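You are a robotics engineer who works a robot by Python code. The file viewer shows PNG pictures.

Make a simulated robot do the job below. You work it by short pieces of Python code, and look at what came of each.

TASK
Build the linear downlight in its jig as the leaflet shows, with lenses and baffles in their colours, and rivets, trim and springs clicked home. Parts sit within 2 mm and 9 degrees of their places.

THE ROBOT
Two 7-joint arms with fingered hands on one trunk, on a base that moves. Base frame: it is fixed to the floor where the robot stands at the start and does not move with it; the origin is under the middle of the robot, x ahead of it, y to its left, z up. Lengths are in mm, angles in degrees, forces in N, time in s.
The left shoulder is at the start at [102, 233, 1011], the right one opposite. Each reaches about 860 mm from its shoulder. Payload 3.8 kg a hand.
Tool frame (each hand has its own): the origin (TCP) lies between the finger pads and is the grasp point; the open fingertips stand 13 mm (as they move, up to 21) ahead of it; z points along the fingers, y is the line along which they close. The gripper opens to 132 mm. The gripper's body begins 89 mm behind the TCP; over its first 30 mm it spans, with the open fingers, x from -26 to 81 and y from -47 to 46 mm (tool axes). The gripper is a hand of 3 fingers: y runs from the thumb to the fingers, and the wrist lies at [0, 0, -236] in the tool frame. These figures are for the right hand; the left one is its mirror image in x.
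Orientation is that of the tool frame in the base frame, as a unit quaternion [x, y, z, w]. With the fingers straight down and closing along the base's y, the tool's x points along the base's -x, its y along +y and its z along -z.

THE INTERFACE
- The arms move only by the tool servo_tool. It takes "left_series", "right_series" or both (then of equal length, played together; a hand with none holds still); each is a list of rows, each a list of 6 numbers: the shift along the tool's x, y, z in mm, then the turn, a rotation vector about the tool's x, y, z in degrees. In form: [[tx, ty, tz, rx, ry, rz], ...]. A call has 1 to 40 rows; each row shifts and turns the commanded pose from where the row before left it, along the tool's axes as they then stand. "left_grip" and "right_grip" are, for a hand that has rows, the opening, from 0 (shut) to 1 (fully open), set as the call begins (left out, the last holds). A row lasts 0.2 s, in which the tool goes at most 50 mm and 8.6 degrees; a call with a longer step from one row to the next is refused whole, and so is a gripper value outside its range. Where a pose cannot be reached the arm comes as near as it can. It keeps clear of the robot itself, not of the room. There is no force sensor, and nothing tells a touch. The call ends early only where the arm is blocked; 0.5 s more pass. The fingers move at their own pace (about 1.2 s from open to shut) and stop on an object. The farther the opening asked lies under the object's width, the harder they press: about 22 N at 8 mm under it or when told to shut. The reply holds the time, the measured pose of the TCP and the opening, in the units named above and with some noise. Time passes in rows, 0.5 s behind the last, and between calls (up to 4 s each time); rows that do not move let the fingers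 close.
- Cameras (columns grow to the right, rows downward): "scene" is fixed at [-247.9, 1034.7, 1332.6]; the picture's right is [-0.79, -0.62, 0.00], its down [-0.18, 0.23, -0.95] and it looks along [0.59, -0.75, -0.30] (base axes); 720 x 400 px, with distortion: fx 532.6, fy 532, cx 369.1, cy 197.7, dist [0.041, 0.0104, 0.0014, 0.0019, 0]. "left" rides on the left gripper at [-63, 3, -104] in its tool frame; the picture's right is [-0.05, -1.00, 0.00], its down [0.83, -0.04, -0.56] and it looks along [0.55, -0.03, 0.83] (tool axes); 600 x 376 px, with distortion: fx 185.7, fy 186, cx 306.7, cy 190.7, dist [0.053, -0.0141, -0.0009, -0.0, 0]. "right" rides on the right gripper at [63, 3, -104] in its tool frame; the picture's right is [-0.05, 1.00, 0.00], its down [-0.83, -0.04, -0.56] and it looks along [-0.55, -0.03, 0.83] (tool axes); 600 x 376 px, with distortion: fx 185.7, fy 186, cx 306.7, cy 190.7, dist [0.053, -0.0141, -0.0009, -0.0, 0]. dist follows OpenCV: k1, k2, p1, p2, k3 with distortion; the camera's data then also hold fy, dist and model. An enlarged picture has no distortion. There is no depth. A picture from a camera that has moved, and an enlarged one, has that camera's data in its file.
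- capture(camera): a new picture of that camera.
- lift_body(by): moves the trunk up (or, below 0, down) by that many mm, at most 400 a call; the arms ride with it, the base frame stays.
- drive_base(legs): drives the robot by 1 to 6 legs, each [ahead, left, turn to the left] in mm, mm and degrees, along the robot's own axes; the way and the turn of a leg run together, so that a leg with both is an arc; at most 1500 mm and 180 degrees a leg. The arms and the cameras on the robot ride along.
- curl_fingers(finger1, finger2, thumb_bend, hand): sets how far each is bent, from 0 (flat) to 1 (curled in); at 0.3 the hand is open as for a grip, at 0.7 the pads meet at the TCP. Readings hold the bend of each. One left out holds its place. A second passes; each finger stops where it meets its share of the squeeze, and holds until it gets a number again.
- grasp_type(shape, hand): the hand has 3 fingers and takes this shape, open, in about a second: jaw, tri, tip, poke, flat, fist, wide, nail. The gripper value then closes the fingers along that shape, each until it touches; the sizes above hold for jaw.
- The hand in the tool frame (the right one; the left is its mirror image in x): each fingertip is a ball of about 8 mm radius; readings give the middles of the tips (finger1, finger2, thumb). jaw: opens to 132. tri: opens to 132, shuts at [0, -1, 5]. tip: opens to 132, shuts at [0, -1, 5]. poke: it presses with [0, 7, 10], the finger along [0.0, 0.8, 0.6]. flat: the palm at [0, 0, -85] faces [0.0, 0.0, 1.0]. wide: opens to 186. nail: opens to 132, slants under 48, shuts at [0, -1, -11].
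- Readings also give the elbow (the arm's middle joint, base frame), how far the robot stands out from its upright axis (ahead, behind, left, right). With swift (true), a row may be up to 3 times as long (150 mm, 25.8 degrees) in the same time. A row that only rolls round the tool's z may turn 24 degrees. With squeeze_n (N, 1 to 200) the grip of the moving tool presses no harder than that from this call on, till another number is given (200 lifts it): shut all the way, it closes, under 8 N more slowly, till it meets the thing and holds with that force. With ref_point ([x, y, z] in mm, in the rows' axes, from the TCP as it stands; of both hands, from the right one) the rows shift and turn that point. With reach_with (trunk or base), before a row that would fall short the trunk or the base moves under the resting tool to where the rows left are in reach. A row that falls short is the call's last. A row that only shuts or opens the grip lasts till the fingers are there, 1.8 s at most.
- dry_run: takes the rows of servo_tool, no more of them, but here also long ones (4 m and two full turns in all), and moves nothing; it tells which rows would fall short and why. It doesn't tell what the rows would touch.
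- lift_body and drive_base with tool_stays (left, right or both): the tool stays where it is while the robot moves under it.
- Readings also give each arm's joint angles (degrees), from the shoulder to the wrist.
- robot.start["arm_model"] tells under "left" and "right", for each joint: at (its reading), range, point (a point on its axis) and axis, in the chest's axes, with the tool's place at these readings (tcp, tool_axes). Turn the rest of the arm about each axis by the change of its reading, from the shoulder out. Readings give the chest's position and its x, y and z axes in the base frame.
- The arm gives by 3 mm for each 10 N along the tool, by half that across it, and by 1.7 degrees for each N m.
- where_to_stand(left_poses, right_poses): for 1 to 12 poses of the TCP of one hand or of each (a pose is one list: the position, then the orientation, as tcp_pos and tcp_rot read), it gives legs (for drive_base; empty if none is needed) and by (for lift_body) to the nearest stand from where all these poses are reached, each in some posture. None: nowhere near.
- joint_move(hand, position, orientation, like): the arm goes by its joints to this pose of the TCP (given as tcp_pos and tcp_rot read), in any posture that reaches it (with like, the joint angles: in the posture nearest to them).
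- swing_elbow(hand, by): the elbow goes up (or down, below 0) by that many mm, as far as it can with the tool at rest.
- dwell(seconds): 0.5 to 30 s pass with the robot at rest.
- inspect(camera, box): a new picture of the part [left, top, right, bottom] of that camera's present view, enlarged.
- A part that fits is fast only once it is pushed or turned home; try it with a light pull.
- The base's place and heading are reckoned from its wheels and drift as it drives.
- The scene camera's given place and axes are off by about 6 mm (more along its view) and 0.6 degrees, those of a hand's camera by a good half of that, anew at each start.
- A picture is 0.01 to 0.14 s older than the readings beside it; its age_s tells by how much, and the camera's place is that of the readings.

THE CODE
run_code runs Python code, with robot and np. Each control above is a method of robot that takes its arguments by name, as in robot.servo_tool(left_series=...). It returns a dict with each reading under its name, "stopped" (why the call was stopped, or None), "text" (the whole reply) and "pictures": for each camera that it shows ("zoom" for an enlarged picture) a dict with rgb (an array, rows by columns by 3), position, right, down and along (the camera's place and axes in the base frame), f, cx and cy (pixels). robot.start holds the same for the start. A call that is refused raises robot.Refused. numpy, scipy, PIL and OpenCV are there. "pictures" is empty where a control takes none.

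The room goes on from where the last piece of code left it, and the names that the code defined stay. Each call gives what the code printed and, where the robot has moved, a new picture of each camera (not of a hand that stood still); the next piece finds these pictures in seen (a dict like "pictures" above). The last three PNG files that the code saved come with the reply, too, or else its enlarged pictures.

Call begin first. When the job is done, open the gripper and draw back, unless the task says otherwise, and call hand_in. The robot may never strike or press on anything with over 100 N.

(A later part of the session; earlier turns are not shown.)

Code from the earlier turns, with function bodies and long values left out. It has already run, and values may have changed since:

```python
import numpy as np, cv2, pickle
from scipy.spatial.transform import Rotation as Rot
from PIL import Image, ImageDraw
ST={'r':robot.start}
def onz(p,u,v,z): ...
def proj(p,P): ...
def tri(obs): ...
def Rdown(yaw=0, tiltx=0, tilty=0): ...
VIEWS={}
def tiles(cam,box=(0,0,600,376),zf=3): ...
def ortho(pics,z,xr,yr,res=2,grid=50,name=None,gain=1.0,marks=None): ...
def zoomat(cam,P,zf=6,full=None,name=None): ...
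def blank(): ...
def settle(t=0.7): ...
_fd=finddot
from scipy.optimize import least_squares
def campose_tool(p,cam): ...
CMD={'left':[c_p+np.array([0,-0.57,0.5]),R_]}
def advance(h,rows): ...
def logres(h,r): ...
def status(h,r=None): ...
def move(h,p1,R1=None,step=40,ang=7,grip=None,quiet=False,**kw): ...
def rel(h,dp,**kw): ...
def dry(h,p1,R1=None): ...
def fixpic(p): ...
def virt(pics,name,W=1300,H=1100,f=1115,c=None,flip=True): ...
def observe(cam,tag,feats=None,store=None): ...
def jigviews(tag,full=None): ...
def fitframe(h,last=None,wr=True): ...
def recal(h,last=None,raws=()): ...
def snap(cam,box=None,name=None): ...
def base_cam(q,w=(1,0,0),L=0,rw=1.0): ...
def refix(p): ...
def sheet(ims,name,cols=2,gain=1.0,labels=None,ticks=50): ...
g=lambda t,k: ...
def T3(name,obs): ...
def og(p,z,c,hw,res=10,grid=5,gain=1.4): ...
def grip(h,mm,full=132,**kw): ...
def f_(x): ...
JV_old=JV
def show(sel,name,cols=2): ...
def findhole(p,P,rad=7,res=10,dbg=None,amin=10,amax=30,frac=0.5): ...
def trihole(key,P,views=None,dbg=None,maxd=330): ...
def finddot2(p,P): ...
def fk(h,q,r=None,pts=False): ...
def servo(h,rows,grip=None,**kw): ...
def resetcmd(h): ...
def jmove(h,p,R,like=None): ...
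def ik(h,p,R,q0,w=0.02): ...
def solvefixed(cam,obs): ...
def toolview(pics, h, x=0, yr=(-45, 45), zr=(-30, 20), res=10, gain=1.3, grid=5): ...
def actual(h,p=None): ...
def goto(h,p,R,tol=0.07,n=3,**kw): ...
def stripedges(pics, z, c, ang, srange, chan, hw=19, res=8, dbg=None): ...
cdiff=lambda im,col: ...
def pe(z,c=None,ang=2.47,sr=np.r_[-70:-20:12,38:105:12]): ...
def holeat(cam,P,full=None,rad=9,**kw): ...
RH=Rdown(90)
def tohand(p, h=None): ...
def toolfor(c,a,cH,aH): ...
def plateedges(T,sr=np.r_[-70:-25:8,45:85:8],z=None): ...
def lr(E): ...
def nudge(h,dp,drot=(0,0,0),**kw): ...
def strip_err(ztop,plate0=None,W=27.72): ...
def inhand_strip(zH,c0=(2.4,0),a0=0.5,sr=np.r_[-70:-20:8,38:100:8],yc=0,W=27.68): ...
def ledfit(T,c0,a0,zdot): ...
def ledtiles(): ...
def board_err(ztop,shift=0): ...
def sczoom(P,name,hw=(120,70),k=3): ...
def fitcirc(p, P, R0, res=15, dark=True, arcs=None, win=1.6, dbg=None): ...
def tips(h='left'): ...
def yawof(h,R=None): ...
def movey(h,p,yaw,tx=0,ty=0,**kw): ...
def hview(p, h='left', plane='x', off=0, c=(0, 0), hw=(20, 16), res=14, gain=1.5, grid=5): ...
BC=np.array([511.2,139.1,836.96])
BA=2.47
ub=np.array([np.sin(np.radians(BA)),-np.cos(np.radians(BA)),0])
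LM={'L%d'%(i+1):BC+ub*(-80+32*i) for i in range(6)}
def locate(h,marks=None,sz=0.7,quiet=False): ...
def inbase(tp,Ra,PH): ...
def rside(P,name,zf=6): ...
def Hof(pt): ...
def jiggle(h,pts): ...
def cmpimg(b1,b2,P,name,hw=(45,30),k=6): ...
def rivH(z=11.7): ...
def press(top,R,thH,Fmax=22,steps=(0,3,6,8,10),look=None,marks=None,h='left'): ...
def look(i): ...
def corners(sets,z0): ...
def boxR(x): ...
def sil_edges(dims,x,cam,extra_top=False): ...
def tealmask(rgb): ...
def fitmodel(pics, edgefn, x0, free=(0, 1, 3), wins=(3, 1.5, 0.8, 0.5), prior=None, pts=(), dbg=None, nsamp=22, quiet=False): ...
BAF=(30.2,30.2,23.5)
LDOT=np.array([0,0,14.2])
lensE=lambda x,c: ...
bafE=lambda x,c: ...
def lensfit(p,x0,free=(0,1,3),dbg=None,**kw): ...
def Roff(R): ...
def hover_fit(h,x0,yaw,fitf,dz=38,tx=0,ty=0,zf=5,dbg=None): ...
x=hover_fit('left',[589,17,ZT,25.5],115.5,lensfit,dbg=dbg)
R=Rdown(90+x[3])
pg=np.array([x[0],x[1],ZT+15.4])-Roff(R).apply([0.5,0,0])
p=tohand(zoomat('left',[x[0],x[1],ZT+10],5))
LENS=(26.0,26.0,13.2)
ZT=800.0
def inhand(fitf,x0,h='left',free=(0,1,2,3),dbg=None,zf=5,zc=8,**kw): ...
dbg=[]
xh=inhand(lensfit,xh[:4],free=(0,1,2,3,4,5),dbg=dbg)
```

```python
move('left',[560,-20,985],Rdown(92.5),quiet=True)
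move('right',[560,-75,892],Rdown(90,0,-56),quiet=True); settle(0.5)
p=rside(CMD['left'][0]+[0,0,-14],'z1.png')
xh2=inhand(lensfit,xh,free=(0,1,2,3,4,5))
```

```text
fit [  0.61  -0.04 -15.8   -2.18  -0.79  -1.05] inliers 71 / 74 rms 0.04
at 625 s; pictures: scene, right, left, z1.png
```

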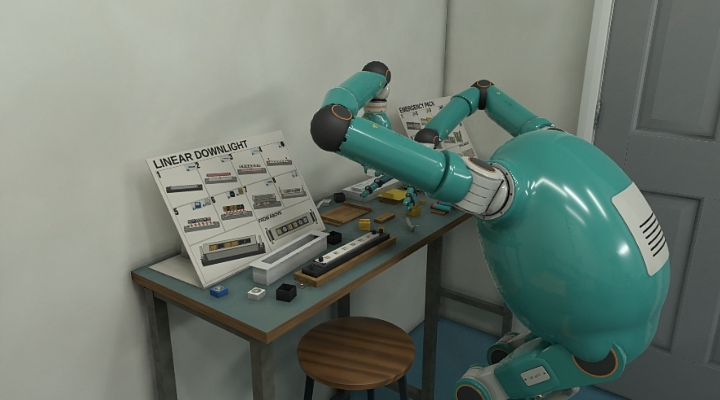

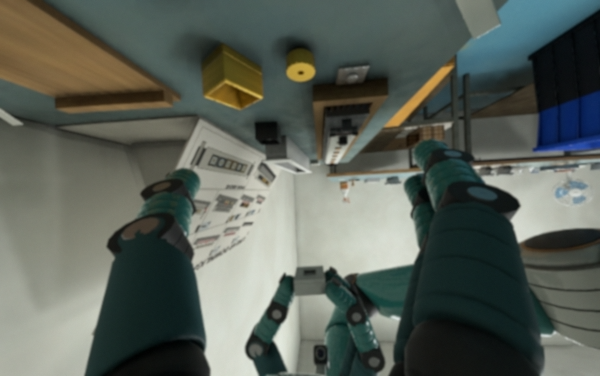

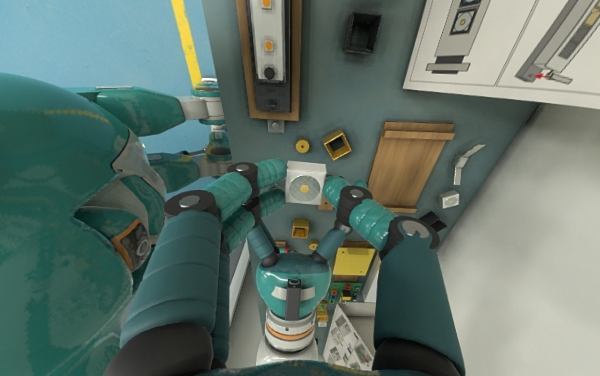

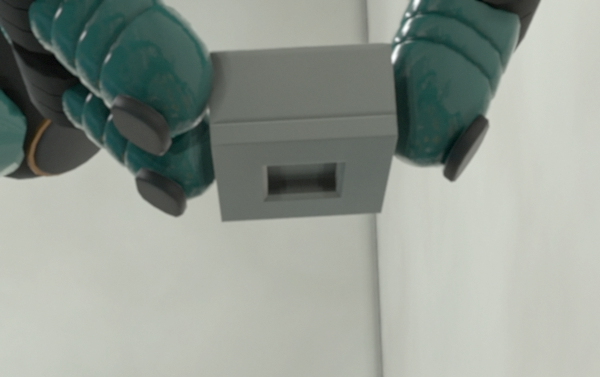

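```python
move('right',[516,-50,880],Rdown(90,0,-50),quiet=True)
def toolpose(P,ang,xh):
    Ro=Rot.from_euler('z',ang,degrees=True)*boxR(xh).inv()
    return np.array(P,float)-Ro.apply(xh[:3]),Ro*RH
def objerr(h,xh,P,ang,marks=None,quiet=False):
    tp,Ra,s=locate(h,marks,quiet=quiet); e=inbase(tp,Ra,xh[:3])-P
    er=np.degrees((Roff(Ra)*boxR(xh)*Rot.from_euler('z',-ang,degrees=True)).as_rotvec())
    print('  object - target',e,'rot',er); return e,er
ZB=834.75
SEAT={i+1:np.r_[(BC+ub*(-80+32*i))[:2],ZB] for i in range(6)}
xh=xh2
p,R=toolpose(SEAT[3]+[0,0,40],BA,xh); move('left',p,R,step=25); settle(0.5)
x=ledfit(tiles('left',(255,0,365,290),5.5),BC,BA,BC[2])
p,R=toolpose(SEAT[3]+[0,0,6],BA,xh); move('left',p,R,step=10); settle(0.5)
e,er=objerr('left',xh,SEAT[3],BA)
p=rside(SEAT[3],'z1.png'); b=sczoom(SEAT[3],'z2.png',hw=(90,50),k=4)
```

```text
left cmd [510.2  154.88 890.56] rpy [ 1.02 -0.83 94.64] err [-0.9  -0.28  0.24] [-0.22 -0.17 -0.35] gap 22.3 q [124.2, 116.1, -74.3, 131.9, -66.9, 94.8, 49.8]
LED row centre [512.01 139.25 836.74] ang 2.43 rise -0.06 n 5 rms px 0.04
left cmd [510.2  154.88 856.56] rpy [ 1.02 -0.83 94.64] err [-0.7   1.82 -0.86] [-0.22 -0.   -0.35] gap 22.3 q [119.8, 116.5, -77.1, 134.3, -71.2, 88.8, 49.8]
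locate left ['L1', 'L2', 'L4', 'L5', 'L6'] shift [-0.32 -0.1  -0.02] res 0.07 true-cmd [-0.36  0.01 -0.04]
  object - target [-0.32 -0.01  5.96] rot [-0.09 -0.15 -0.24]
at 631 s; pictures: scene, right, left, z1.png, z2.png
```

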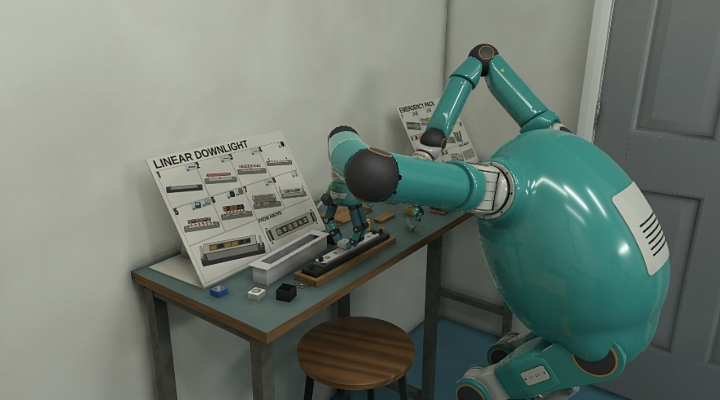

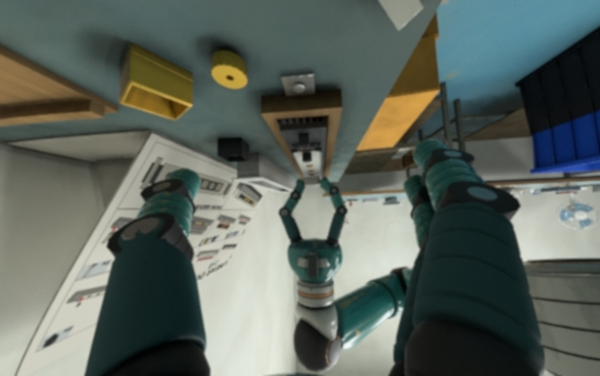

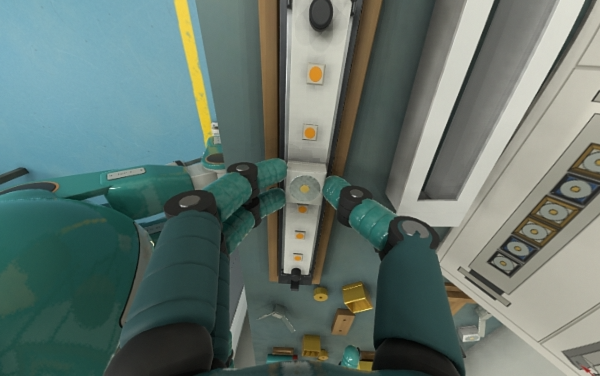

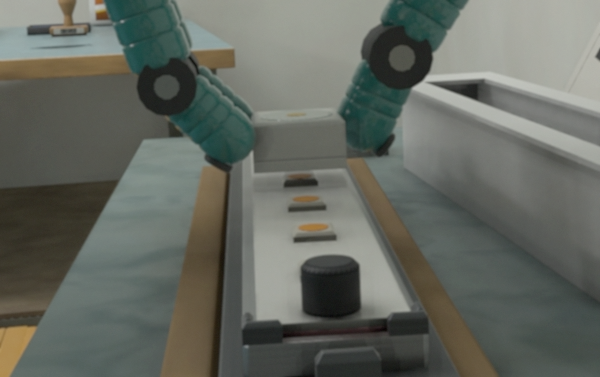

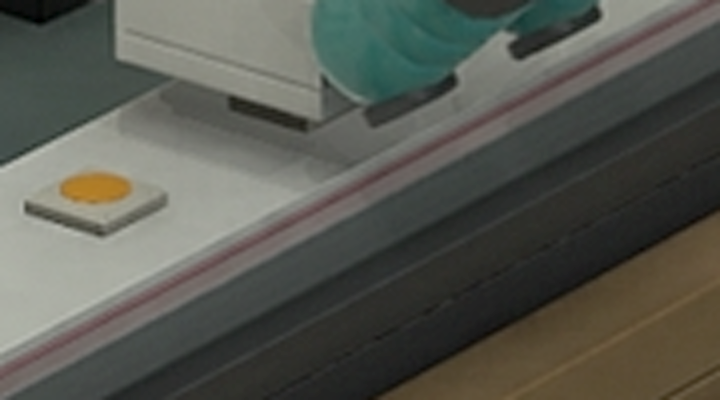

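```python
def setdown(h,xh,P,ang,first=2.8,marks=None,over=0.4):
    e,er=objerr(h,xh,P,ang,marks,quiet=True)
    nudge(h,-e+[0,0,first],step=1.5); settle(0.5)
    e,er=objerr(h,xh,P,ang,marks,quiet=True)
    if np.abs(e[:2]).max()>0.45:
        nudge(h,[-e[0],-e[1],0]); settle(0.5); e,er=objerr(h,xh,P,ang,marks,quiet=True)
    nudge(h,[-0.5*e[0],-0.5*e[1],-e[2]-over],step=1); settle(0.5)
    return objerr(h,xh,P,ang,marks,quiet=True)
setdown('left',xh,SEAT[3],BA)
dbg=[]; xh2=inhand(lensfit,xh,free=(0,1,2,3,4,5),dbg=dbg)
grip('left',33); settle(0.5)
rel('left',[0,0,25],step=6,quiet=True); settle(0.5)
def checkseat(h,i,fitf=None,z=None,dbg=None,zc=10):
    tp,Ra,s=locate(h,quiet=True); P=SEAT[i].copy()
    if z is not None: P[2]=z
    p=zoomat(h,P+[0,0,zc],5); p['position']=p['position']+s
    x=(fitf or lensfit)(p,np.r_[P,BA],free=(0,1,2,3),dbg=dbg,quiet=True); print('seat',i,'offset',x[:3]-P,'yaw %.2f'%(x[3]-BA)); return x
x=checkseat('left',3,dbg=dbg); sheet(dbg,'o1.png',ticks=0)
b=sczoom(SEAT[3],'z2.png',hw=(90,50),k=4)
```

```text
object - target [-0.32 -0.01  5.96] rot [-0.09 -0.15 -0.24]
  object - target [-0.08 -0.13  2.59] rot [-0.19 -0.14 -0.26]
  object - target [ 0.33  0.28 -0.35] rot [-0.08 -0.15 -0.31]
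fit [  1.6   -3.95 -20.44  -0.34  -3.96  -4.45] inliers 58 / 77 rms 0.08
gap 32.1 [[-12.6, 24.1, 4.9], [12.1, 25.5, 5.9], [0.4, -25.1, 3.9]] [0.6, 0.6, 0.6]
seat 3 offset [ 0.27  0.41 -0.15] yaw -0.28
at 637 s; pictures: scene, left, o1.png, z2.png
```

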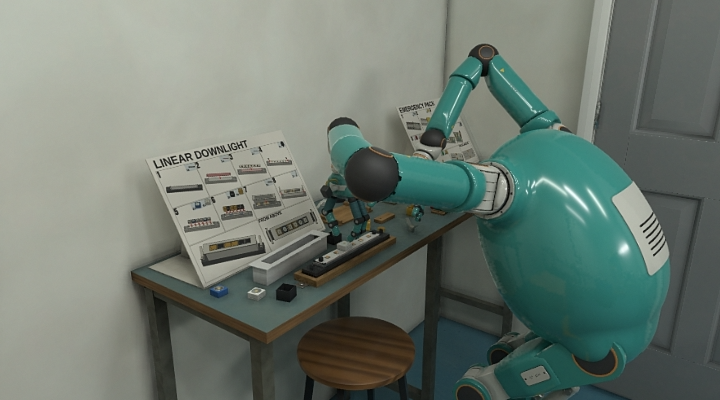

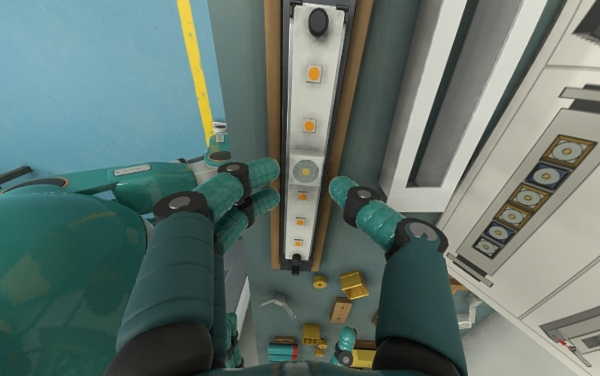

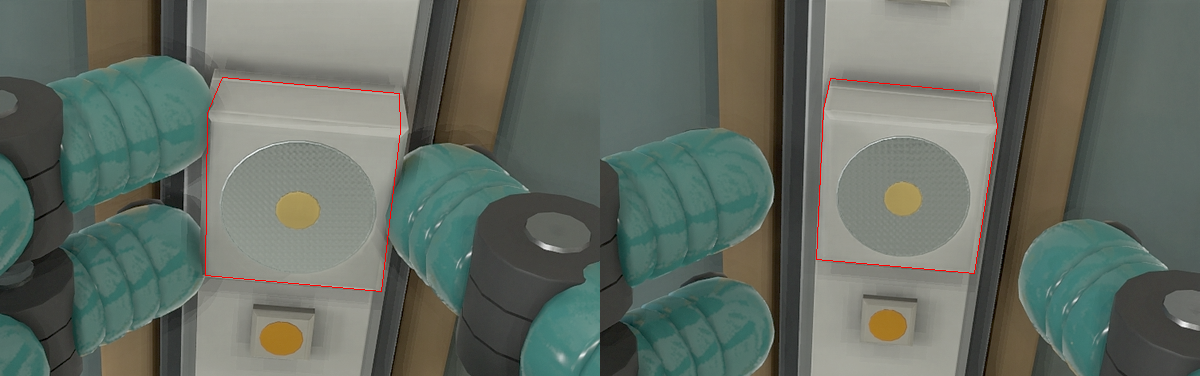

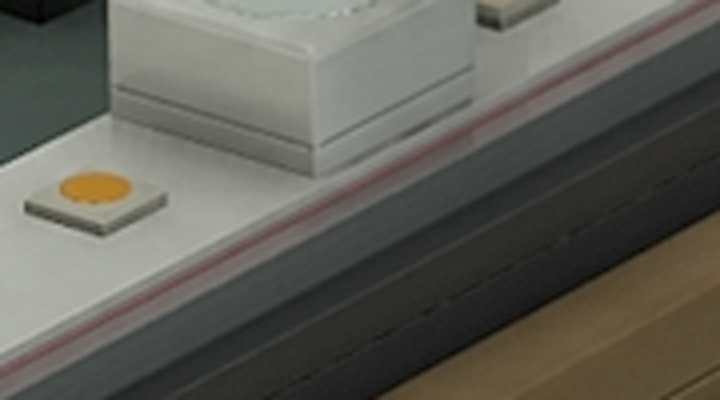

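```python
LENSPOS={3:x.copy()}
def addlens(i,x):
    LENSPOS[i]=x.copy(); LM.pop('L%d'%i,None); LM['D%d'%i]=np.r_[x[:2],ZB+14.2]
addlens(3,x)
rel('left',[0,0,40],quiet=True)
move('right',[540,-330,930],Rdown(90,0,-30),quiet=True)
def pos_of(cam): return snap(cam)['position']
JP={'W1':[541,403,810],'B1':[611,442,810],'K1':[492,352,815],'T1':[570,355,845],'T2':[605,130,845],'T3':[570,375,845]}
for i,(p,y) in enumerate([([540,380,910],170),([560,330,910],90),([560,360,910],0),([570,200,910],0),([580,170,910],-90),([570,150,910],170)]):
    r=movey('left',p,y,quiet=True); settle(0.5)
    if r['stopped']: break
    jigviews('i%d'%i)
    if i==1: VIEWS['left_end']=tiles('left',(60,0,540,230),3)
ortho(VIEWS['left_end'],813,(430,680),(280,490),4,grid=10,name='o1.png',gain=1.3)
show([('i0','T1'),('i1','T1'),('i2','T1'),('i3','T2'),('i4','T2'),('i5','T2')],'o2.png')
```

```text
at 665 s; pictures: scene, right, left, o1.png, o2.png
```

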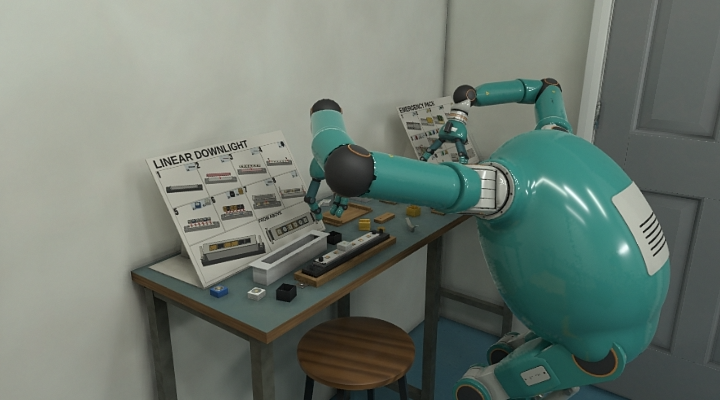

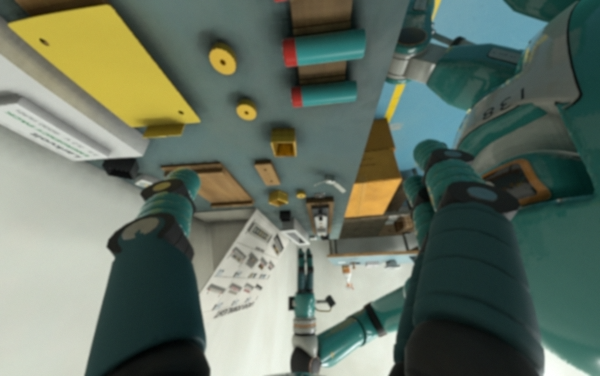

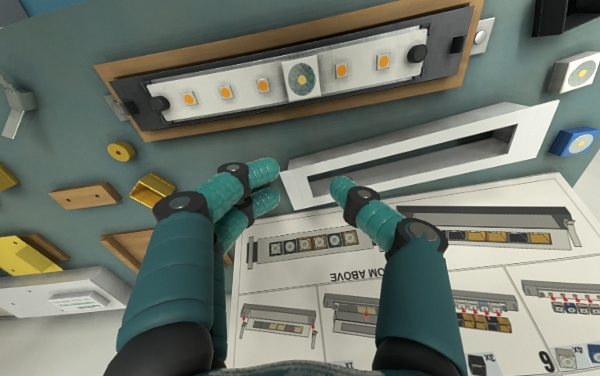

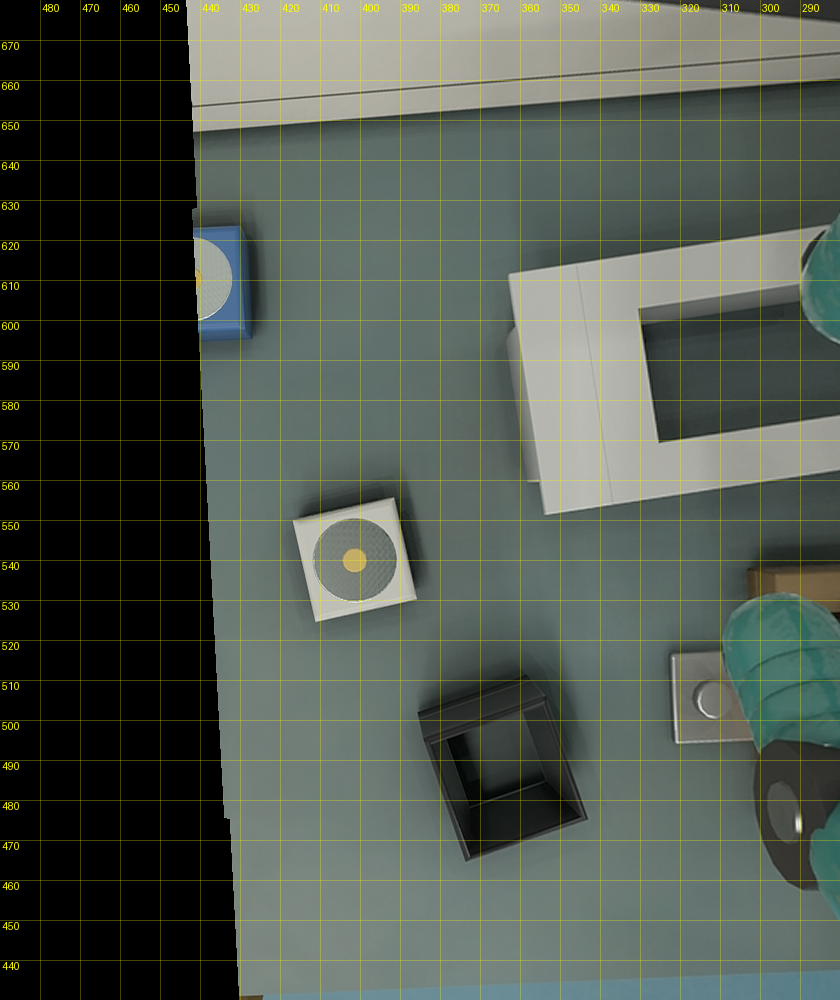

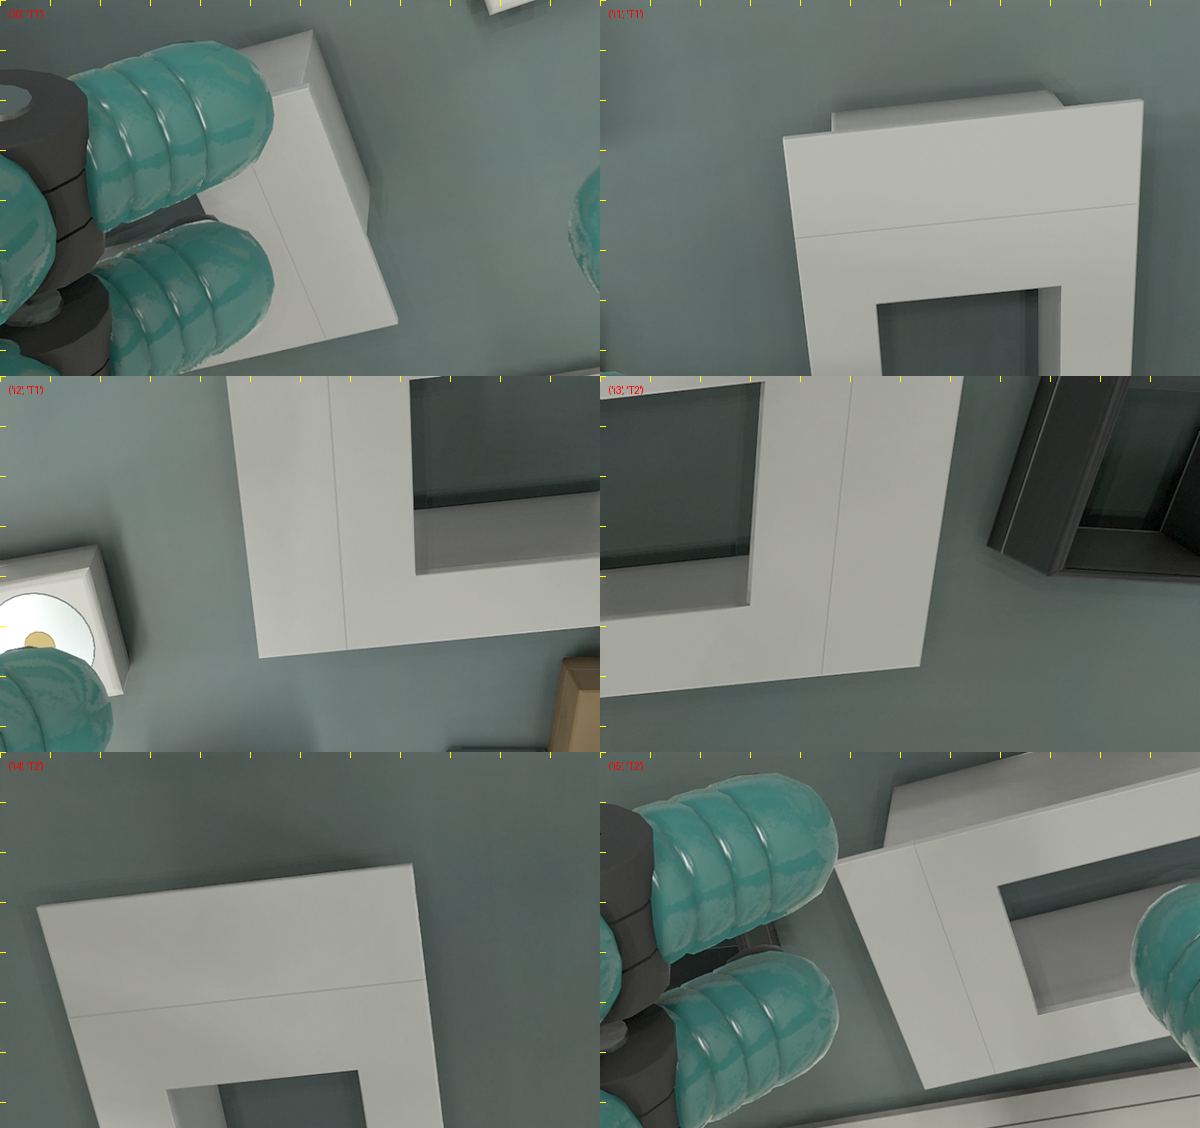

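```python
t1=T3('flange L near',[(g('i0','T1'),307,88),(g('i1','T1'),183,138),(g('i2','T1'),259,282)])
t2=T3('flange L far',[(g('i0','T1'),397,324),(g('i1','T1'),542,101)])
t3=T3('flange R near',[(g('i3','T2'),320,290),(g('i4','T2'),412,114),(g('i5','T2'),236,112)])
t4=T3('flange R far',[(g('i4','T2'),37,156),(g('i5','T2'),325,337)])
w1=T3('win L near',[(g('i1','T1'),277,304),(g('i2','T1'),416,199)])
w3=T3('win R near',[(g('i3','T2'),149,229),(g('i4','T2'),358,319),(g('i5','T2'),398,133)])
w4=T3('win R far',[(g('i4','T2'),167,338),(g('i5','T2'),438,263)])
b1=T3('body L near bottom',[(g('i0','T1'),312,31),(g('i1','T1'),232,113)])
b2=T3('body L far bottom',[(g('i0','T1'),370,187),(g('i1','T1'),447,91)])
print('flange',np.linalg.norm(t1-t3),np.linalg.norm(t1-t2),np.linalg.norm(t3-t4),'window',np.linalg.norm(w1-w3),np.linalg.norm(w3-w4),'body w',np.linalg.norm(b1-b2))
TC=(t1+t2+t3+t4)/4; TA=np.degrees(np.arctan2(t3[0]-t1[0],t1[1]-t3[1])); print(TC,TA)
ut=np.array([np.sin(np.radians(TA)),-np.cos(np.radians(TA)),0]); print('body half length',-(b1-TC)@ut,-(b2-TC)@ut)
# leaflet corners from the scene camera: bottom edge on the table, top edge by the board's plane
sc=snap('scene'); print(onz(sc,205,288.5,800),onz(sc,325,229,800))
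A0=VIEWS['A'][0]; 
print(tri([(sc,281,130.5),(JV_old['e0']['HR'],0,0)]) if False else '')
```

```text
flange L near [552.57 359.94 842.7 ] [0.63 0.34 0.3 ]
flange L far [603.71 367.58 842.71] [0.37 0.37]
flange R near [589.89 121.16 841.79] [0.12 0.41 0.34]
flange R far [640.99 128.69 842.87] [0.22 0.22]
win L near [568.   336.2  843.03] [0.01 0.01]
win R near [597.41 148.7  841.92] [0.21 0.37 0.31]
win R far [625.65 152.64 843.06] [0.27 0.27]
body L near bottom [559.95 355.27 800.3 ] [0.33 0.33]
body L far bottom [597.86 361.07 800.21] [0.15 0.15]
flange 241.6785501976291 51.70863021923299 51.66335435133394 window 189.79590606157498 28.536471175067476 body w 38.353849606748085
[596.79 244.34 842.52] 8.883662368648165
body half length 115.28386271051892 115.16094650492583
[679.76 432.33 800.  ] [723.23   4.1  800.  ]
at 665 s; pictures: none, as the robot has not moved
```

```python
def chroma(rgb):
    f=rgb.astype(np.float32); return (f[...,1]-f[...,0])/(f[...,1]+f[...,0]+6)
OB={ # centre x,y, z0,z1, size along own x, along own y, angle
 'jig':(511,139,800,816.7,66,312,2.5),'sink':(511,139,800,826.5,42,290,2.5),'plate':(511,139,800,835,33,225,2.5),
 'trimbody':(596.8,244.3,800,841,38.4,230.5,8.9),'trimflange':(596.8,244.3,840.5,842.6,51.7,242,8.9),
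 'W1':(540.3,401.7,800,814,26,26,12),'B1':(610,442,800,814,26,26,2),'K1':(492,366,800,824,30,30,20),'K2':(614.5,81,800,824,30,30,0),
 'G1':(612,-46,800,824,30,30,37),'G2':(582,-218,800,824,30,30,3),'knob':(558,-54,800,812,20,20,0),'holder':(613,-142,800,811,28,70,2.5),
 'S1':(494,-110,800,829,66,10,28),'S2':(813.7,-57.7,800,829.5,9.5,67,1.5),'W3':(837.4,-133.5,800,814,26,26,25),'K3':(828,-184,800,824,30,30,55),
 'rack':(731,-88,800,816.5,100,160,2.5),'case':(812,-352,800,850,105,262,2.5),'wall':(935,-200,700,1500,120,2500,2.5),
 'postL':(505.6,275,800,839.5,10,3,2.5),'postR':(517,3.3,800,839.5,10,3,2.5)}
def handspheres(h,gap,shape='jaw'):
    d=(gap-28)/2; S=[]
    for x,tip,dip,pip,mcp in [(12,(22+d,4.7),(39.5+0.8*d,-16),(56+0.5*d,-46),(36,-95)),(-12,(22+d,4.7),(39.5+0.8*d,-16),(56+0.5*d,-46),(36,-95)),(0,(-23-d,4.2),(-33-0.9*d,-17),(-51-0.5*d,-46),(-30,-95))]:
        ch=[np.array([x,*q]) for q in (tip,dip,pip,mcp)]
        for (a,b),(r0,r1) in zip(zip(ch[:-1],ch[1:]),[(8.3,9.3),(9.3,10.5),(10.5,12)]):
            for s in np.linspace(0,1,7): S.append(np.r_[a+(b-a)*s,r0+(r1-r0)*s])
        S.append(np.r_[ch[0]+[0,2.5*np.sign(tip[0]),8],2.5])
    sg=-1 if h=='left' else 1
    S+= [np.r_[0,y,z,32] for y in (-18,18) for z in (-115,-145)]+[np.r_[sg*63,0,-112,24],np.r_[sg*45,0,-130,24],np.r_[0,0,-190,45],np.r_[0,0,-236,50]]
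    return np.array(S)
def leafdist(P,which):
    if which==1: a=np.array([647,443,800.]); b=np.array([677,35,800.])
    else: a=np.array([700,-533,800.]); b=np.array([718,-950,800.])
    u=(b-a)/np.linalg.norm(b-a); n0=np.array([-u[1],u[0],0]); n0*=np.sign(n0[0]); v=n0*np.sin(np.radians(25))+np.array([0,0,np.cos(np.radians(25))])
    d=P-a; s=np.clip(d@u,0,np.linalg.norm(b-a)); t=np.clip(d@v,0,330)
    return np.linalg.norm(d-s[:,None]*u-t[:,None]*v,axis=1)
def clearance(h,p,R,gap,skip=(),n=2):
    S=handspheres(h,gap); P=np.array(p)+R.apply(S[:,:3]); out=[]
    for k,(cx,cy,z0,z1,a,b,ang) in OB.items():
        if k in skip: continue
        L=Rot.from_euler('z',-ang,degrees=True).apply(P-[cx,cy,(z0+z1)/2]); q=np.abs(L)-[a/2,b/2,(z1-z0)/2]
        dd=np.linalg.norm(np.maximum(q,0),axis=1)+np.minimum(q.max(1),0)-S[:,3]; out.append((round(float(dd.min()),1),k))
    out.append((round(float((leafdist(P,1)-S[:,3]).min()),1),'leaf1')); out.append((round(float((leafdist(P,2)-S[:,3]).min()),1),'leaf2'))
    return sorted(out)[:n]
def options(h,k,gap,zg=815.5):
    cx,cy,_,_,_,_,ang=OB[k]
    for yaw in ang+np.array([-180,-90,0,90,180,270]):
        if (h=='left' and not -150<yaw<200) or (h=='right' and not -20<yaw<340): continue
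        R=Rdown(yaw); q0=np.array(ST['r'][h+'_joint angles'],float); q0[6]=(yaw-20) if h=='left' else (175-yaw)
        q,e=ik(h,np.array([cx,cy,zg]),R,np.r_[135,70,-80,100,-70,90,np.clip(q0[6],-165,165)],w=0.01)
        print(k,'yaw',yaw,clearance(h,[cx,cy,zg],R,gap,skip=(k,)),'ik err %.1f'%e,np.round(q))
for k,gp in [('W1',33),('B1',34),('K1',38),('K2',38),('G1',38),('W3',34),('K3',38)]: options('left',k,gp)
```

```text
W1 yaw -78 [(3.4, 'K1'), (17.4, 'B1')] ik err 0.0 [ 132.  124. -107.   94.  -79.   85. -172.]
W1 yaw 12 [(-5.5, 'trimflange'), (2.8, 'trimbody')] ik err 0.0 [ 123.  123. -100.   94.  -76.   82.  -83.]
W1 yaw 102 [(-4.3, 'K1'), (25.6, 'B1')] ik err 0.0 [ 123.  123. -100.   94.  -76.   82.    7.]
W1 yaw 192 [(-10.7, 'trimflange'), (-6.7, 'trimbody')] ik err 0.0 [ 122.  123. -100.   94.  -76.   82.   97.]
B1 yaw -88 [(-2.7, 'leaf1'), (28.8, 'W1')] ik err 38.5 [ 160.  114. -135.   84.  -87.   81. -172.]
B1 yaw 2 [(6.3, 'leaf1'), (19.1, 'trimflange')] ik err 0.0 [ 116.  108.  -97.   70.  -72.   83. -102.]
B1 yaw 92 [(1.5, 'leaf1'), (18.4, 'W1')] ik err 0.0 [116. 108. -97.  70. -72.  83. -12.]
B1 yaw 182 [(13.4, 'trimflange'), (19.7, 'trimbody')] ik err 0.0 [116. 109. -97.  70. -72.  83.  78.]
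K1 yaw -70 [(2.3, 'W1'), (5.6, 'trimflange')] ik err 0.0 [ 124.  133.  -99.  109.  -79.   84. -158.]
K1 yaw 20 [(25.2, 'W1'), (29.7, 'jig')] ik err 0.0 [124. 133. -99. 109. -79.  84. -68.]
K1 yaw 110 [(5.2, 'W1'), (18.5, 'trimflange')] ik err 0.0 [124. 133. -99. 109. -79.  84.  22.]
K2 yaw -90 [(15.3, 'leaf1'), (25.0, 'jig')] ik err 0.0 [ 124.   92.  -87.  119.  -78.   82. -126.]
K2 yaw 0 [(-10.7, 'trimflange'), (-9.2, 'trimbody')] ik err 0.0 [124.  92. -87. 119. -78.  82. -36.]
K2 yaw 90 [(18.8, 'jig'), (20.6, 'leaf1')] ik err 0.0 [124.  92. -87. 119. -78.  82.  54.]
K2 yaw 180 [(-8.9, 'trimflange'), (-3.1, 'trimbody')] ik err 0.0 [124.  92. -87. 120. -78.  82. 144.]
G1 yaw -143 [(17.6, 'holder'), (25.6, 'knob')] ik err 0.0 [ 127.   72.  -85.  119.  -79.   83. -159.]
G1 yaw -53 [(11.5, 'knob'), (19.3, 'rack')] ik err 0.0 [127.  72. -85. 119. -79.  83. -69.]
G1 yaw 37 [(13.6, 'knob'), (20.3, 'jig')] ik err 0.0 [127.  72. -85. 119. -79.  83.  21.]
G1 yaw 127 [(3.6, 'knob'), (24.3, 'holder')] ik err 0.0 [127.  72. -85. 119. -79.  83. 111.]
W3 yaw -65 [(-33.6, 'wall'), (13.1, 'K3')] ik err 0.0 [ 128.   30.  -87.   37.  -77.   90. -120.]
W3 yaw 25 [(-47.6, 'wall'), (0.3, 'S2')] ik err 0.0 [128.  30. -87.  37. -77.  90. -30.]
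W3 yaw 115 [(-24.4, 'wall'), (1.0, 'K3')] ik err 0.0 [128.  30. -87.  37. -77.  90.  60.]
K3 yaw -125 [(-18.0, 'wall'), (-9.5, 'case')] ik err 7.4 [ 125.   26.  -74.   40.  -90.   92. -172.]
K3 yaw -35 [(-27.8, 'wall'), (-9.9, 'case')] ik err 0.0 [130.  22. -87.  30. -77.  90. -89.]
K3 yaw 55 [(-16.2, 'wall'), (1.0, 'case')] ik err 0.0 [130.  22. -87.  30. -77.  90.   1.]
K3 yaw 145 [(-18.2, 'case'), (-3.8, 'wall')] ik err 0.0 [130.  22. -87.  30. -77.  90.  91.]
at 665 s; pictures: none, as the robot has not moved
```

```python
def pick_prepare(h,key,yaw,fitf,gap,zg=15.7,dz=35,dbg=None,zb=None,tx=0,ty=0):
    zb=ZT if zb is None else zb
    cx,cy,_,_,_,_,ang=OB[key]; grip(h,gap,squeeze_n=200)
    r=movey(h,[cx,cy,905],yaw,tx,ty,step=30,quiet=True)
    if r['stopped']: raise RuntimeError('stopped')
    r=move(h,[cx,cy,zb+zg+dz],step=15,quiet=True); settle(0.5)
    if r['stopped']: raise RuntimeError('stopped')
    p=zoomat(h,[cx,cy,zb+10],4.5); x=fitf(p,[cx,cy,zb,ang],free=(0,1,3),dbg=dbg)
    OB[key]=(x[0],x[1],*OB[key][2:6],x[3]); return x
def pick_down(h,key,yaw,fitf,zg=15.7,dbg=None,zb=None,tx=0,ty=0,dyaw=0):
    zb=ZT if zb is None else zb
    cx,cy,_,_,_,_,ang=OB[key]; yaw=ang+90*np.round((yaw-ang)/90)+dyaw
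    R=Rdown(yaw,tx,ty); sg=1 if h=='left' else 1
    pg=np.array([cx,cy,zb+zg])-Roff(Rdown(yaw)).apply([0.5,0,0])
    print('clearance',clearance(h,pg,R,ST['r'][h+'_finger_gap'],skip=(key,)))
    r=move(h,pg+[0,0,12],R,step=10,quiet=True)
    if r['stopped']: raise RuntimeError('stopped')
    settle(0.5); p=zoomat(h,[cx,cy,zb+10],4.5); x=fitf(p,[cx,cy,zb,ang],free=(0,1,2,3))
    tp,Ra=actual(h); corr=x[:3]-[cx,cy,zb]-(tp-CMD[h][0]); print('correction',corr)
    if np.abs(corr).max()>3.5: raise RuntimeError('large correction')
    r=move(h,pg+corr,step=5); settle(0.5)
    p=zoomat(h,[cx,cy,zb+10],4.5); x=fitf(p,[cx,cy,zb,ang],free=(0,1,2,3),dbg=dbg); tp,Ra=actual(h)
    rel_=Roff(Ra).inv()*Rot.from_euler('z',x[3],degrees=True); k=np.round(rel_.as_euler('zyx',degrees=True)[0]/90)
    rel_=rel_*Rot.from_euler('z',-90*k,degrees=True); yw=rel_.as_euler('ZYX',degrees=True)[0]; tl=np.degrees((Rot.from_euler('z',-yw,degrees=True)*rel_).as_rotvec())
    xh=np.r_[Roff(Ra).inv().apply(x[:3]-tp),yw,tl[0],tl[1]]; print('in hand before closing',xh); return xh
def pick_close(h,xh,fitf,F=4,dbg=None,up=70,**kw):
    grip(h,0,squeeze_n=F); settle(0.7)
    rel(h,[0,0,10],step=4,quiet=True); rel(h,[0,0,up-10],step=15,quiet=True); settle(0.5); tips(h)
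    x0=np.array(xh); x0[0]=0.6 if abs(xh[4])+abs(xh[5])<5 else x0[0]; x0[3]=-1
    return inhand(fitf,x0,h=h,free=(0,1,2,3,4,5),dbg=dbg,**kw)
dbg=[]
x=pick_prepare('left','W1',-72,lensfit,33,dbg=dbg); status('left')
dry('left',[x[0],x[1],815.7],Rdown(x[3]-90+3))
sheet(dbg,'o1.png',cols=1,ticks=0)
```

```text
gap 31.9 [[-12.6, 24.1, 4.9], [12.1, 25.5, 5.9], [0.4, -25.1, 3.9]] [0.6, 0.6, 0.6]
fit [541.58 401.37 800.    12.37   0.     0.  ] inliers 97 / 100 rms 0.11
left cmd [540.3 401.7 850.7] rpy [  0.   0. -72.] err [ 0.13 -0.23  1.01] [-0.08 -0.1   0.12] gap 31.9 q [109.4, 123.8, -83.9, 92.8, -72.2, 85.8, -167.6]
every row is in reach
left fingertips at the last pose, as now bent (base frame): [[568.0, 397.0, 813.0], [562.0, 420.0, 812.0], [516.0, 395.0, 813.0]]
at 675 s; pictures: scene, left, o1.png
```

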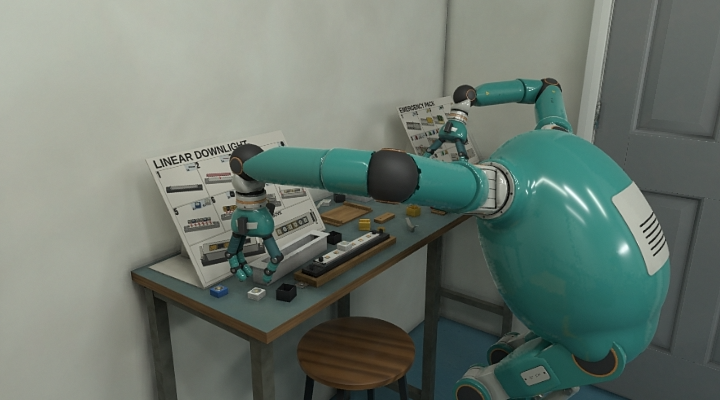

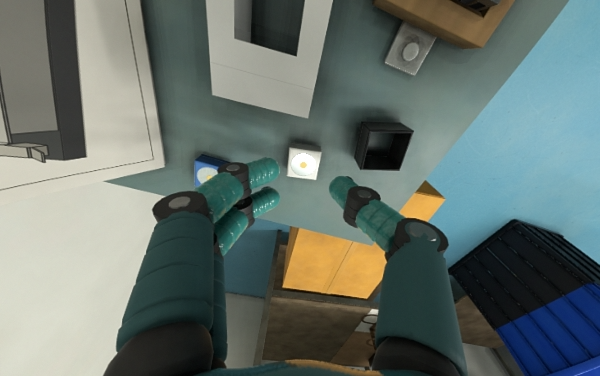

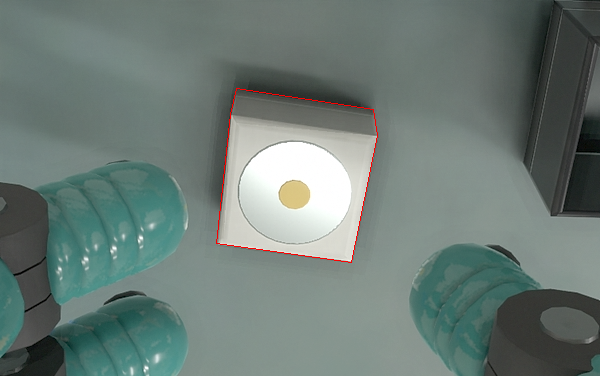

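```python
def fitmodel(pics,edgefn,x0,free=(0,1,3),wins=(3,1.5,0.8,0.5),prior=None,pts=(),dbg=None,nsamp=22,quiet=False,feat=None,gmin=2.0,cen=None):
    if isinstance(pics,dict): pics=[pics]
    x=np.array(list(x0)+[0]*(6-len(x0)),float); x0=x.copy(); free=list(free)
    prior=np.array(prior if prior is not None else [5,5,2,10,3,3],float)
    G=[(cv2.GaussianBlur(np.sqrt(p['rgb'].astype(np.float32)+2)*16 if feat is None else feat(p['rgb']),(0,0),0.9 if feat is None else 1.3),tealmask(p['rgb'])) for p in pics]
    for win in wins:
        data=[]
        for p,(im,mask) in zip(pics,G):
            R=boxR(x); h,w=mask.shape; sc=p['f']/((x[:3]-p['position'])@p['along'])
            c2=proj(p,x[:3]+R.apply(cen if cen is not None else [0,0,8]))[0]
            for A,B in edgefn(x,p['position']):
                n=max(4,int(np.linalg.norm(B-A)/1.2)); n=min(n,nsamp*3)
                M=A+np.linspace(0.1,0.9,n)[:,None]*(B-A); uv=proj(p,x[:3]+R.apply(M)); t=uv[-1]-uv[0]
                if np.linalg.norm(t)<12: continue
                t/=np.linalg.norm(t); nr=np.array([-t[1],t[0]])
                if nr@(uv.mean(0)-c2)<0: nr=-nr
                ds=np.arange(-win*sc-1,win*sc+1.01,0.5)
                S=uv[:,None]+ds[None,:,None]*nr
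                ok=(S[...,0].min(1)>1)&(S[...,0].max(1)<w-2)&(S[...,1].min(1)>1)&(S[...,1].max(1)<h-2)
                if not ok.any(): continue
                Sx=S[...,0].astype(np.float32);Sy=S[...,1].astype(np.float32)
                v=cv2.remap(im,Sx,Sy,cv2.INTER_LINEAR); mk=cv2.remap(mask,Sx,Sy,cv2.INTER_NEAREST)[:,np.abs(ds)<max(2,(0.5 if feat is None else win)*sc)].max(1)>0
                if feat is not None and n>6: v=cv2.blur(v,(1,3))
                gr=np.linalg.norm(np.gradient(v,axis=1),axis=2) if feat is None else np.gradient(v,axis=1)
                gr[:,:1]=0;gr[:,-1:]=0
                for j in np.where(ok&~mk)[0]:
                    i=int(np.argmax(gr[j]))
                    if gr[j,i]<gmin or i<2 or i>len(ds)-3: continue
                    dd=0.5*(gr[j,i-1]-gr[j,i+1])/(gr[j,i-1]-2*gr[j,i]+gr[j,i+1]-1e-9)
                    data.append((p,M[j],uv[j]+(ds[i]+dd*0.5)*nr,nr,sc))
        groups=[[d for d in data if d[0] is p] for p in pics]
        groups=[(gp[0][0],np.array([d[1] for d in gp]),np.array([d[2] for d in gp]),np.array([d[3] for d in gp]),gp[0][4]) for gp in groups if gp]
        def res(v):
            y=x.copy(); y[free]=v; R=boxR(y)
            out=[((proj(p,y[:3]+R.apply(M))-U)*N).sum(1)/sc for p,M,U,N,sc in groups]
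            for p,uv,Mp in pts:
                P=y[:3]+R.apply(Mp); out.append(np.tile((proj(p,P)[0]-uv)/p['f']*((P-p['position'])@p['along']),15))
            return np.concatenate(out+[(y-x0)[free]/prior[free]*0.15])
        s=least_squares(res,x[free],loss='cauchy',f_scale=max(0.1,win/6)); x[free]=s.x
    rr=s.fun[:len(data)]; inl=int((np.abs(rr)<0.25).sum())
    if not quiet: print('fit',x,'inliers',inl,'/',len(data),'rms %.2f'%np.sqrt(np.mean(rr[np.abs(rr)<0.25]**2)))
    if dbg is not None:
        for p in pics:
            im=Image.fromarray((255*(p['rgb'][:376,:600]/255.)**(1/1.5)).astype(np.uint8)); d=ImageDraw.Draw(im); R=boxR(x)
            for A,B in edgefn(x,p['position']):
                uv=proj(p,x[:3]+R.apply(np.array([A,B]))); d.line([tuple(uv[0]),tuple(uv[1])],fill=(255,0,0))
            dbg.append(np.array(im))
    return x
def featGR(rgb):
    f=rgb.astype(np.float32); return (f[...,1]-f[...,0])
def featgold(rgb):
    f=rgb.astype(np.float32); return np.clip((f[...,2]-f[...,0])/(f[...,2]+f[...,0]+6),-0.2,0.1)*100
def featblack(rgb):
    f=rgb.astype(np.float32); return np.clip((f[...,1]-f[...,0])/(f[...,1]+f[...,0]+10),-0.02,0.09)*200+np.log(f[...,1]+6)*8
def goldfit(p,x0,**kw): return fitmodel(p,bafE,x0,feat=featgold,gmin=0.5,cen=[0,0,12],wins=(4,2,1,0.6),**kw)
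def blackfit(p,x0,**kw): return fitmodel(p,bafE,x0,feat=featblack,gmin=0.4,cen=[0,0,12],wins=(4,2,1,0.6),**kw)
dbg=[]
for t in ('h1','h2','h3'): goldfit(g(t,'G1'),[613,-45.6,799,36],free=(0,1,2,3),dbg=dbg)
for t in ('h0','h4'): blackfit(g(t,'K2'),[614,79,799,0],free=(0,1,2,3),dbg=dbg)
k=blackfit(zoomat('left',[492,366,812],4.5),[492,366,800,20],dbg=dbg); OB['K1']=(k[0],k[1],800,824,30,30,k[3])
sheet([cv2.resize(i,None,fx=0.66,fy=0.66,interpolation=cv2.INTER_AREA) for i in dbg],'o1.png',cols=3,ticks=0)
for dy in (0,2,4): print(dy,clearance('left',[x[0]+.5,x[1],815.7],Rdown(x[3]-90+dy),32,skip=('W1',)))
```

```text
fit [612.91 -43.66 802.57  36.9    0.     0.  ] inliers 119 / 138 rms 0.03
fit [613.72 -44.56 803.35  36.59   0.     0.  ] inliers 138 / 138 rms 0.06
fit [613.97 -44.4  802.51  36.47   0.     0.  ] inliers 107 / 112 rms 0.07
fit [614.28  81.23 801.1   -0.79   0.     0.  ] inliers 103 / 124 rms 0.11
fit [615.07  78.58 801.92  -0.11   0.     0.  ] inliers 112 / 122 rms 0.11
fit [490.8  365.4  800.    18.94   0.     0.  ] inliers 130 / 136 rms 0.11
0 [(5.5, 'K1'), (16.7, 'B1')]
2 [(5.0, 'K1'), (16.9, 'B1')]
4 [(4.5, 'K1'), (17.2, 'B1')]
at 675 s; pictures: o1.png
```

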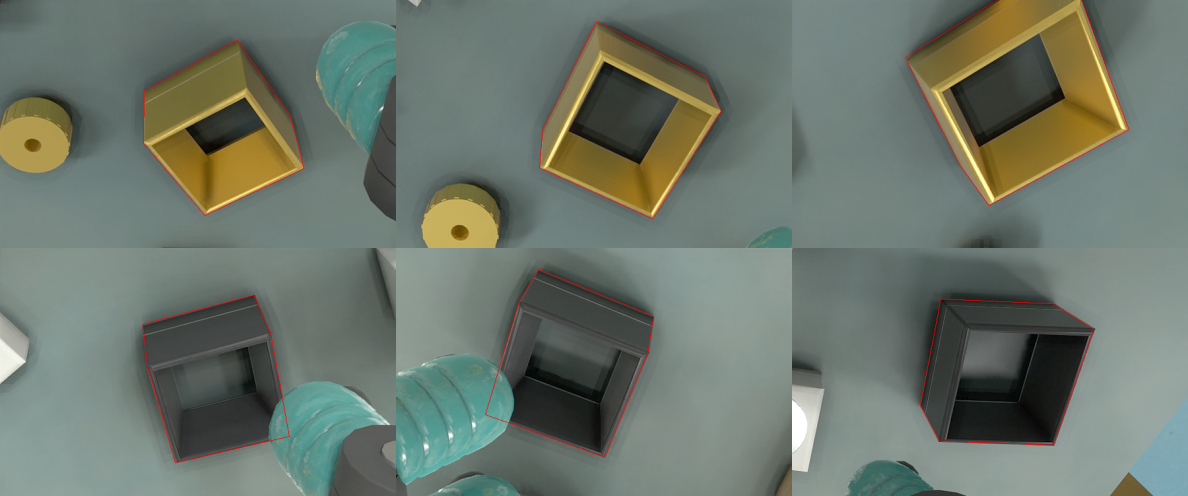

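```python
dbg=[]
xh=pick_down('left','W1',-78,lensfit,dbg=dbg,dyaw=4)
xh=pick_close('left',xh,lensfit,dbg=dbg); OB.pop('W1')
sheet(dbg,'o1.png',ticks=0)
```

```text
clearance [(4.6, 'K1'), (17.2, 'B1')]
fit [541.8  401.51 798.64  12.62   0.     0.  ] inliers 98 / 99 rms 0.03
correction [ 0.47  0.01 -1.76]
left cmd [542.53 401.52 813.94] rpy [  0.     0.   -73.63] err [-0.33  0.78  2.46] [-0.14 -0.18  0.21] gap 31.9 q [106.7, 122.9, -87.8, 93.8, -71.9, 78.9, -169.1]
fit [541.67 401.37 798.98  12.68   0.     0.  ] inliers 99 / 99 rms 0.03
in hand before closing [  0.87   0.13 -15.46  -4.03  -0.09  -0.09]
gap 21.5 [[-12.0, 18.5, 5.5], [12.3, 20.6, 6.2], [0.0, -20.8, 5.1]] [0.63, 0.63, 0.64]
  t 682.3 gap 21.1 [[-12.0, 18.5, 5.5], [12.3, 20.6, 6.2], [0.5, -20.0, 4.1]] [0.63, 0.63, 0.64] tcp [541.7, 401.7, 885.8]
fit [  0.78  -3.63 -19.77   0.56  -3.91  -2.65] inliers 55 / 61 rms 0.09
at 682 s; pictures: scene, left, o1.png
```

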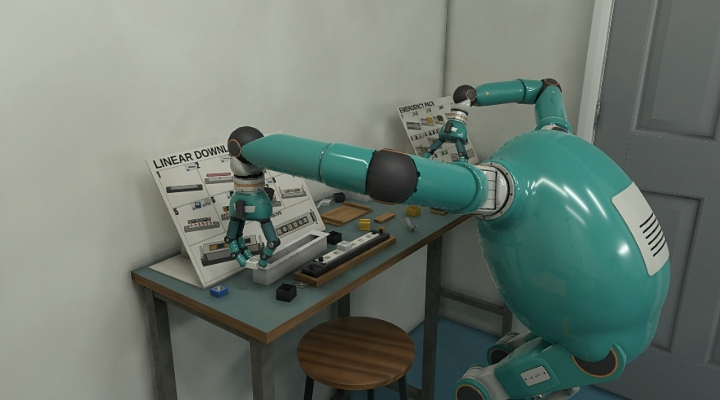

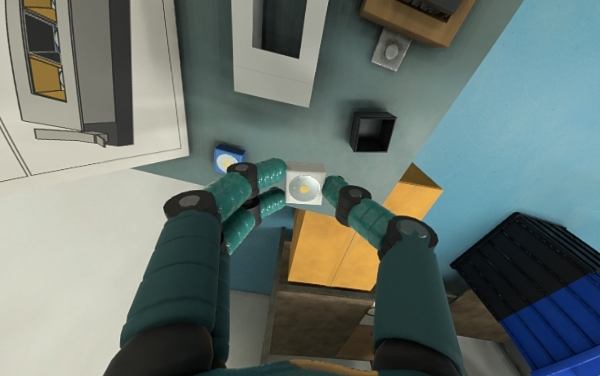

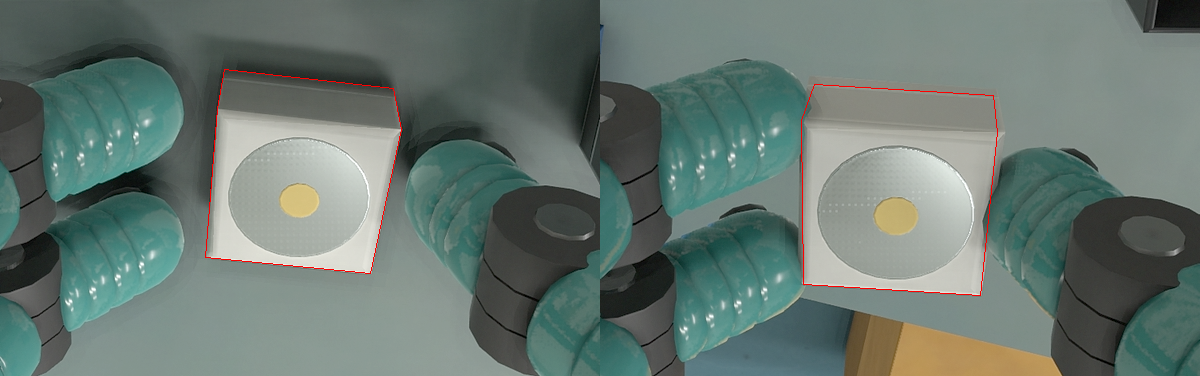

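```python
for t in ('h1','h3','h4'):
    x_=lensfit(g(t,'W2'),[589,17,798.8,25],free=(0,1,2,3),quiet=True)
    print(fitcirc(g(t,'W2'),[x_[0],x_[1],x_[2]+14.1],10.4,dark=True,win=0.7)[1:],x_)
def circE(R0,z,n=24):
    a=np.linspace(0,2*np.pi,n+1); r=R0/(1-(np.pi/n)**2/2*0.79)
    return [(np.array([r*np.cos(a[i]),r*np.sin(a[i]),z]),np.array([r*np.cos(a[i+1]),r*np.sin(a[i+1]),z])) for i in range(n)]
best=[]
for R0 in (10.2,10.3,10.4,10.5):
    CE=circE(R0,14.05); lensE=lambda x,c: sil_edges(LENS,x,c)+CE
    print(R0); lensfit(g('h1','W2'),[589,17,798.8,25],free=(0,1,2,3)); lensfit(g('h3','W2'),[589,17,798.8,25],free=(0,1,2,3))
```

```text
(np.float64(10.379922252556682), 64) [589.36  16.99 798.98  25.68   0.     0.  ]
(np.float64(10.345836507217447), 63) [588.85  17.19 798.42  25.43   0.     0.  ]
(np.float64(10.348406504469896), 64) [588.43  16.61 798.99  25.41   0.     0.  ]
10.2
fit [589.36  17.06 799.2   25.65   0.     0.  ] inliers 166 / 202 rms 0.10
fit [588.88  17.16 798.44  25.44   0.     0.  ] inliers 153 / 197 rms 0.08
10.3
fit [589.39  17.05 799.26  25.63   0.     0.  ] inliers 192 / 202 rms 0.09
fit [588.9   17.15 798.43  25.41   0.     0.  ] inliers 185 / 197 rms 0.12
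10.4
fit [589.38  17.03 799.12  25.65   0.     0.  ] inliers 195 / 202 rms 0.08
fit [588.89  17.17 798.41  25.39   0.     0.  ] inliers 171 / 197 rms 0.10
10.5
fit [589.37  16.95 798.84  25.69   0.     0.  ] inliers 177 / 202 rms 0.05
fit [588.81  17.19 798.27  25.41   0.     0.  ] inliers 152 / 197 rms 0.06
at 682 s; pictures: none, as the robot has not moved
```

```python
CE=circE(10.4,14.05); lensE=lambda x,c: sil_edges(LENS,x,c)+CE
move('left',[565,60,890],Rdown(-87.5),step=30,quiet=True); settle(0.5)
dbg=[]; xh=inhand(lensfit,[0.6,0.1,-15.5,-1,0,0],free=(0,1,2,3,4,5),dbg=dbg,prior=[2,1,0.5,5,1.5,1.5]); sheet(dbg,'o1.png',cols=1,ticks=0)
```

```text
fit [  0.07   0.27 -15.    -1.23  -1.09  -0.62] inliers 127 / 152 rms 0.07
at 686 s; pictures: scene, left, o1.png
```

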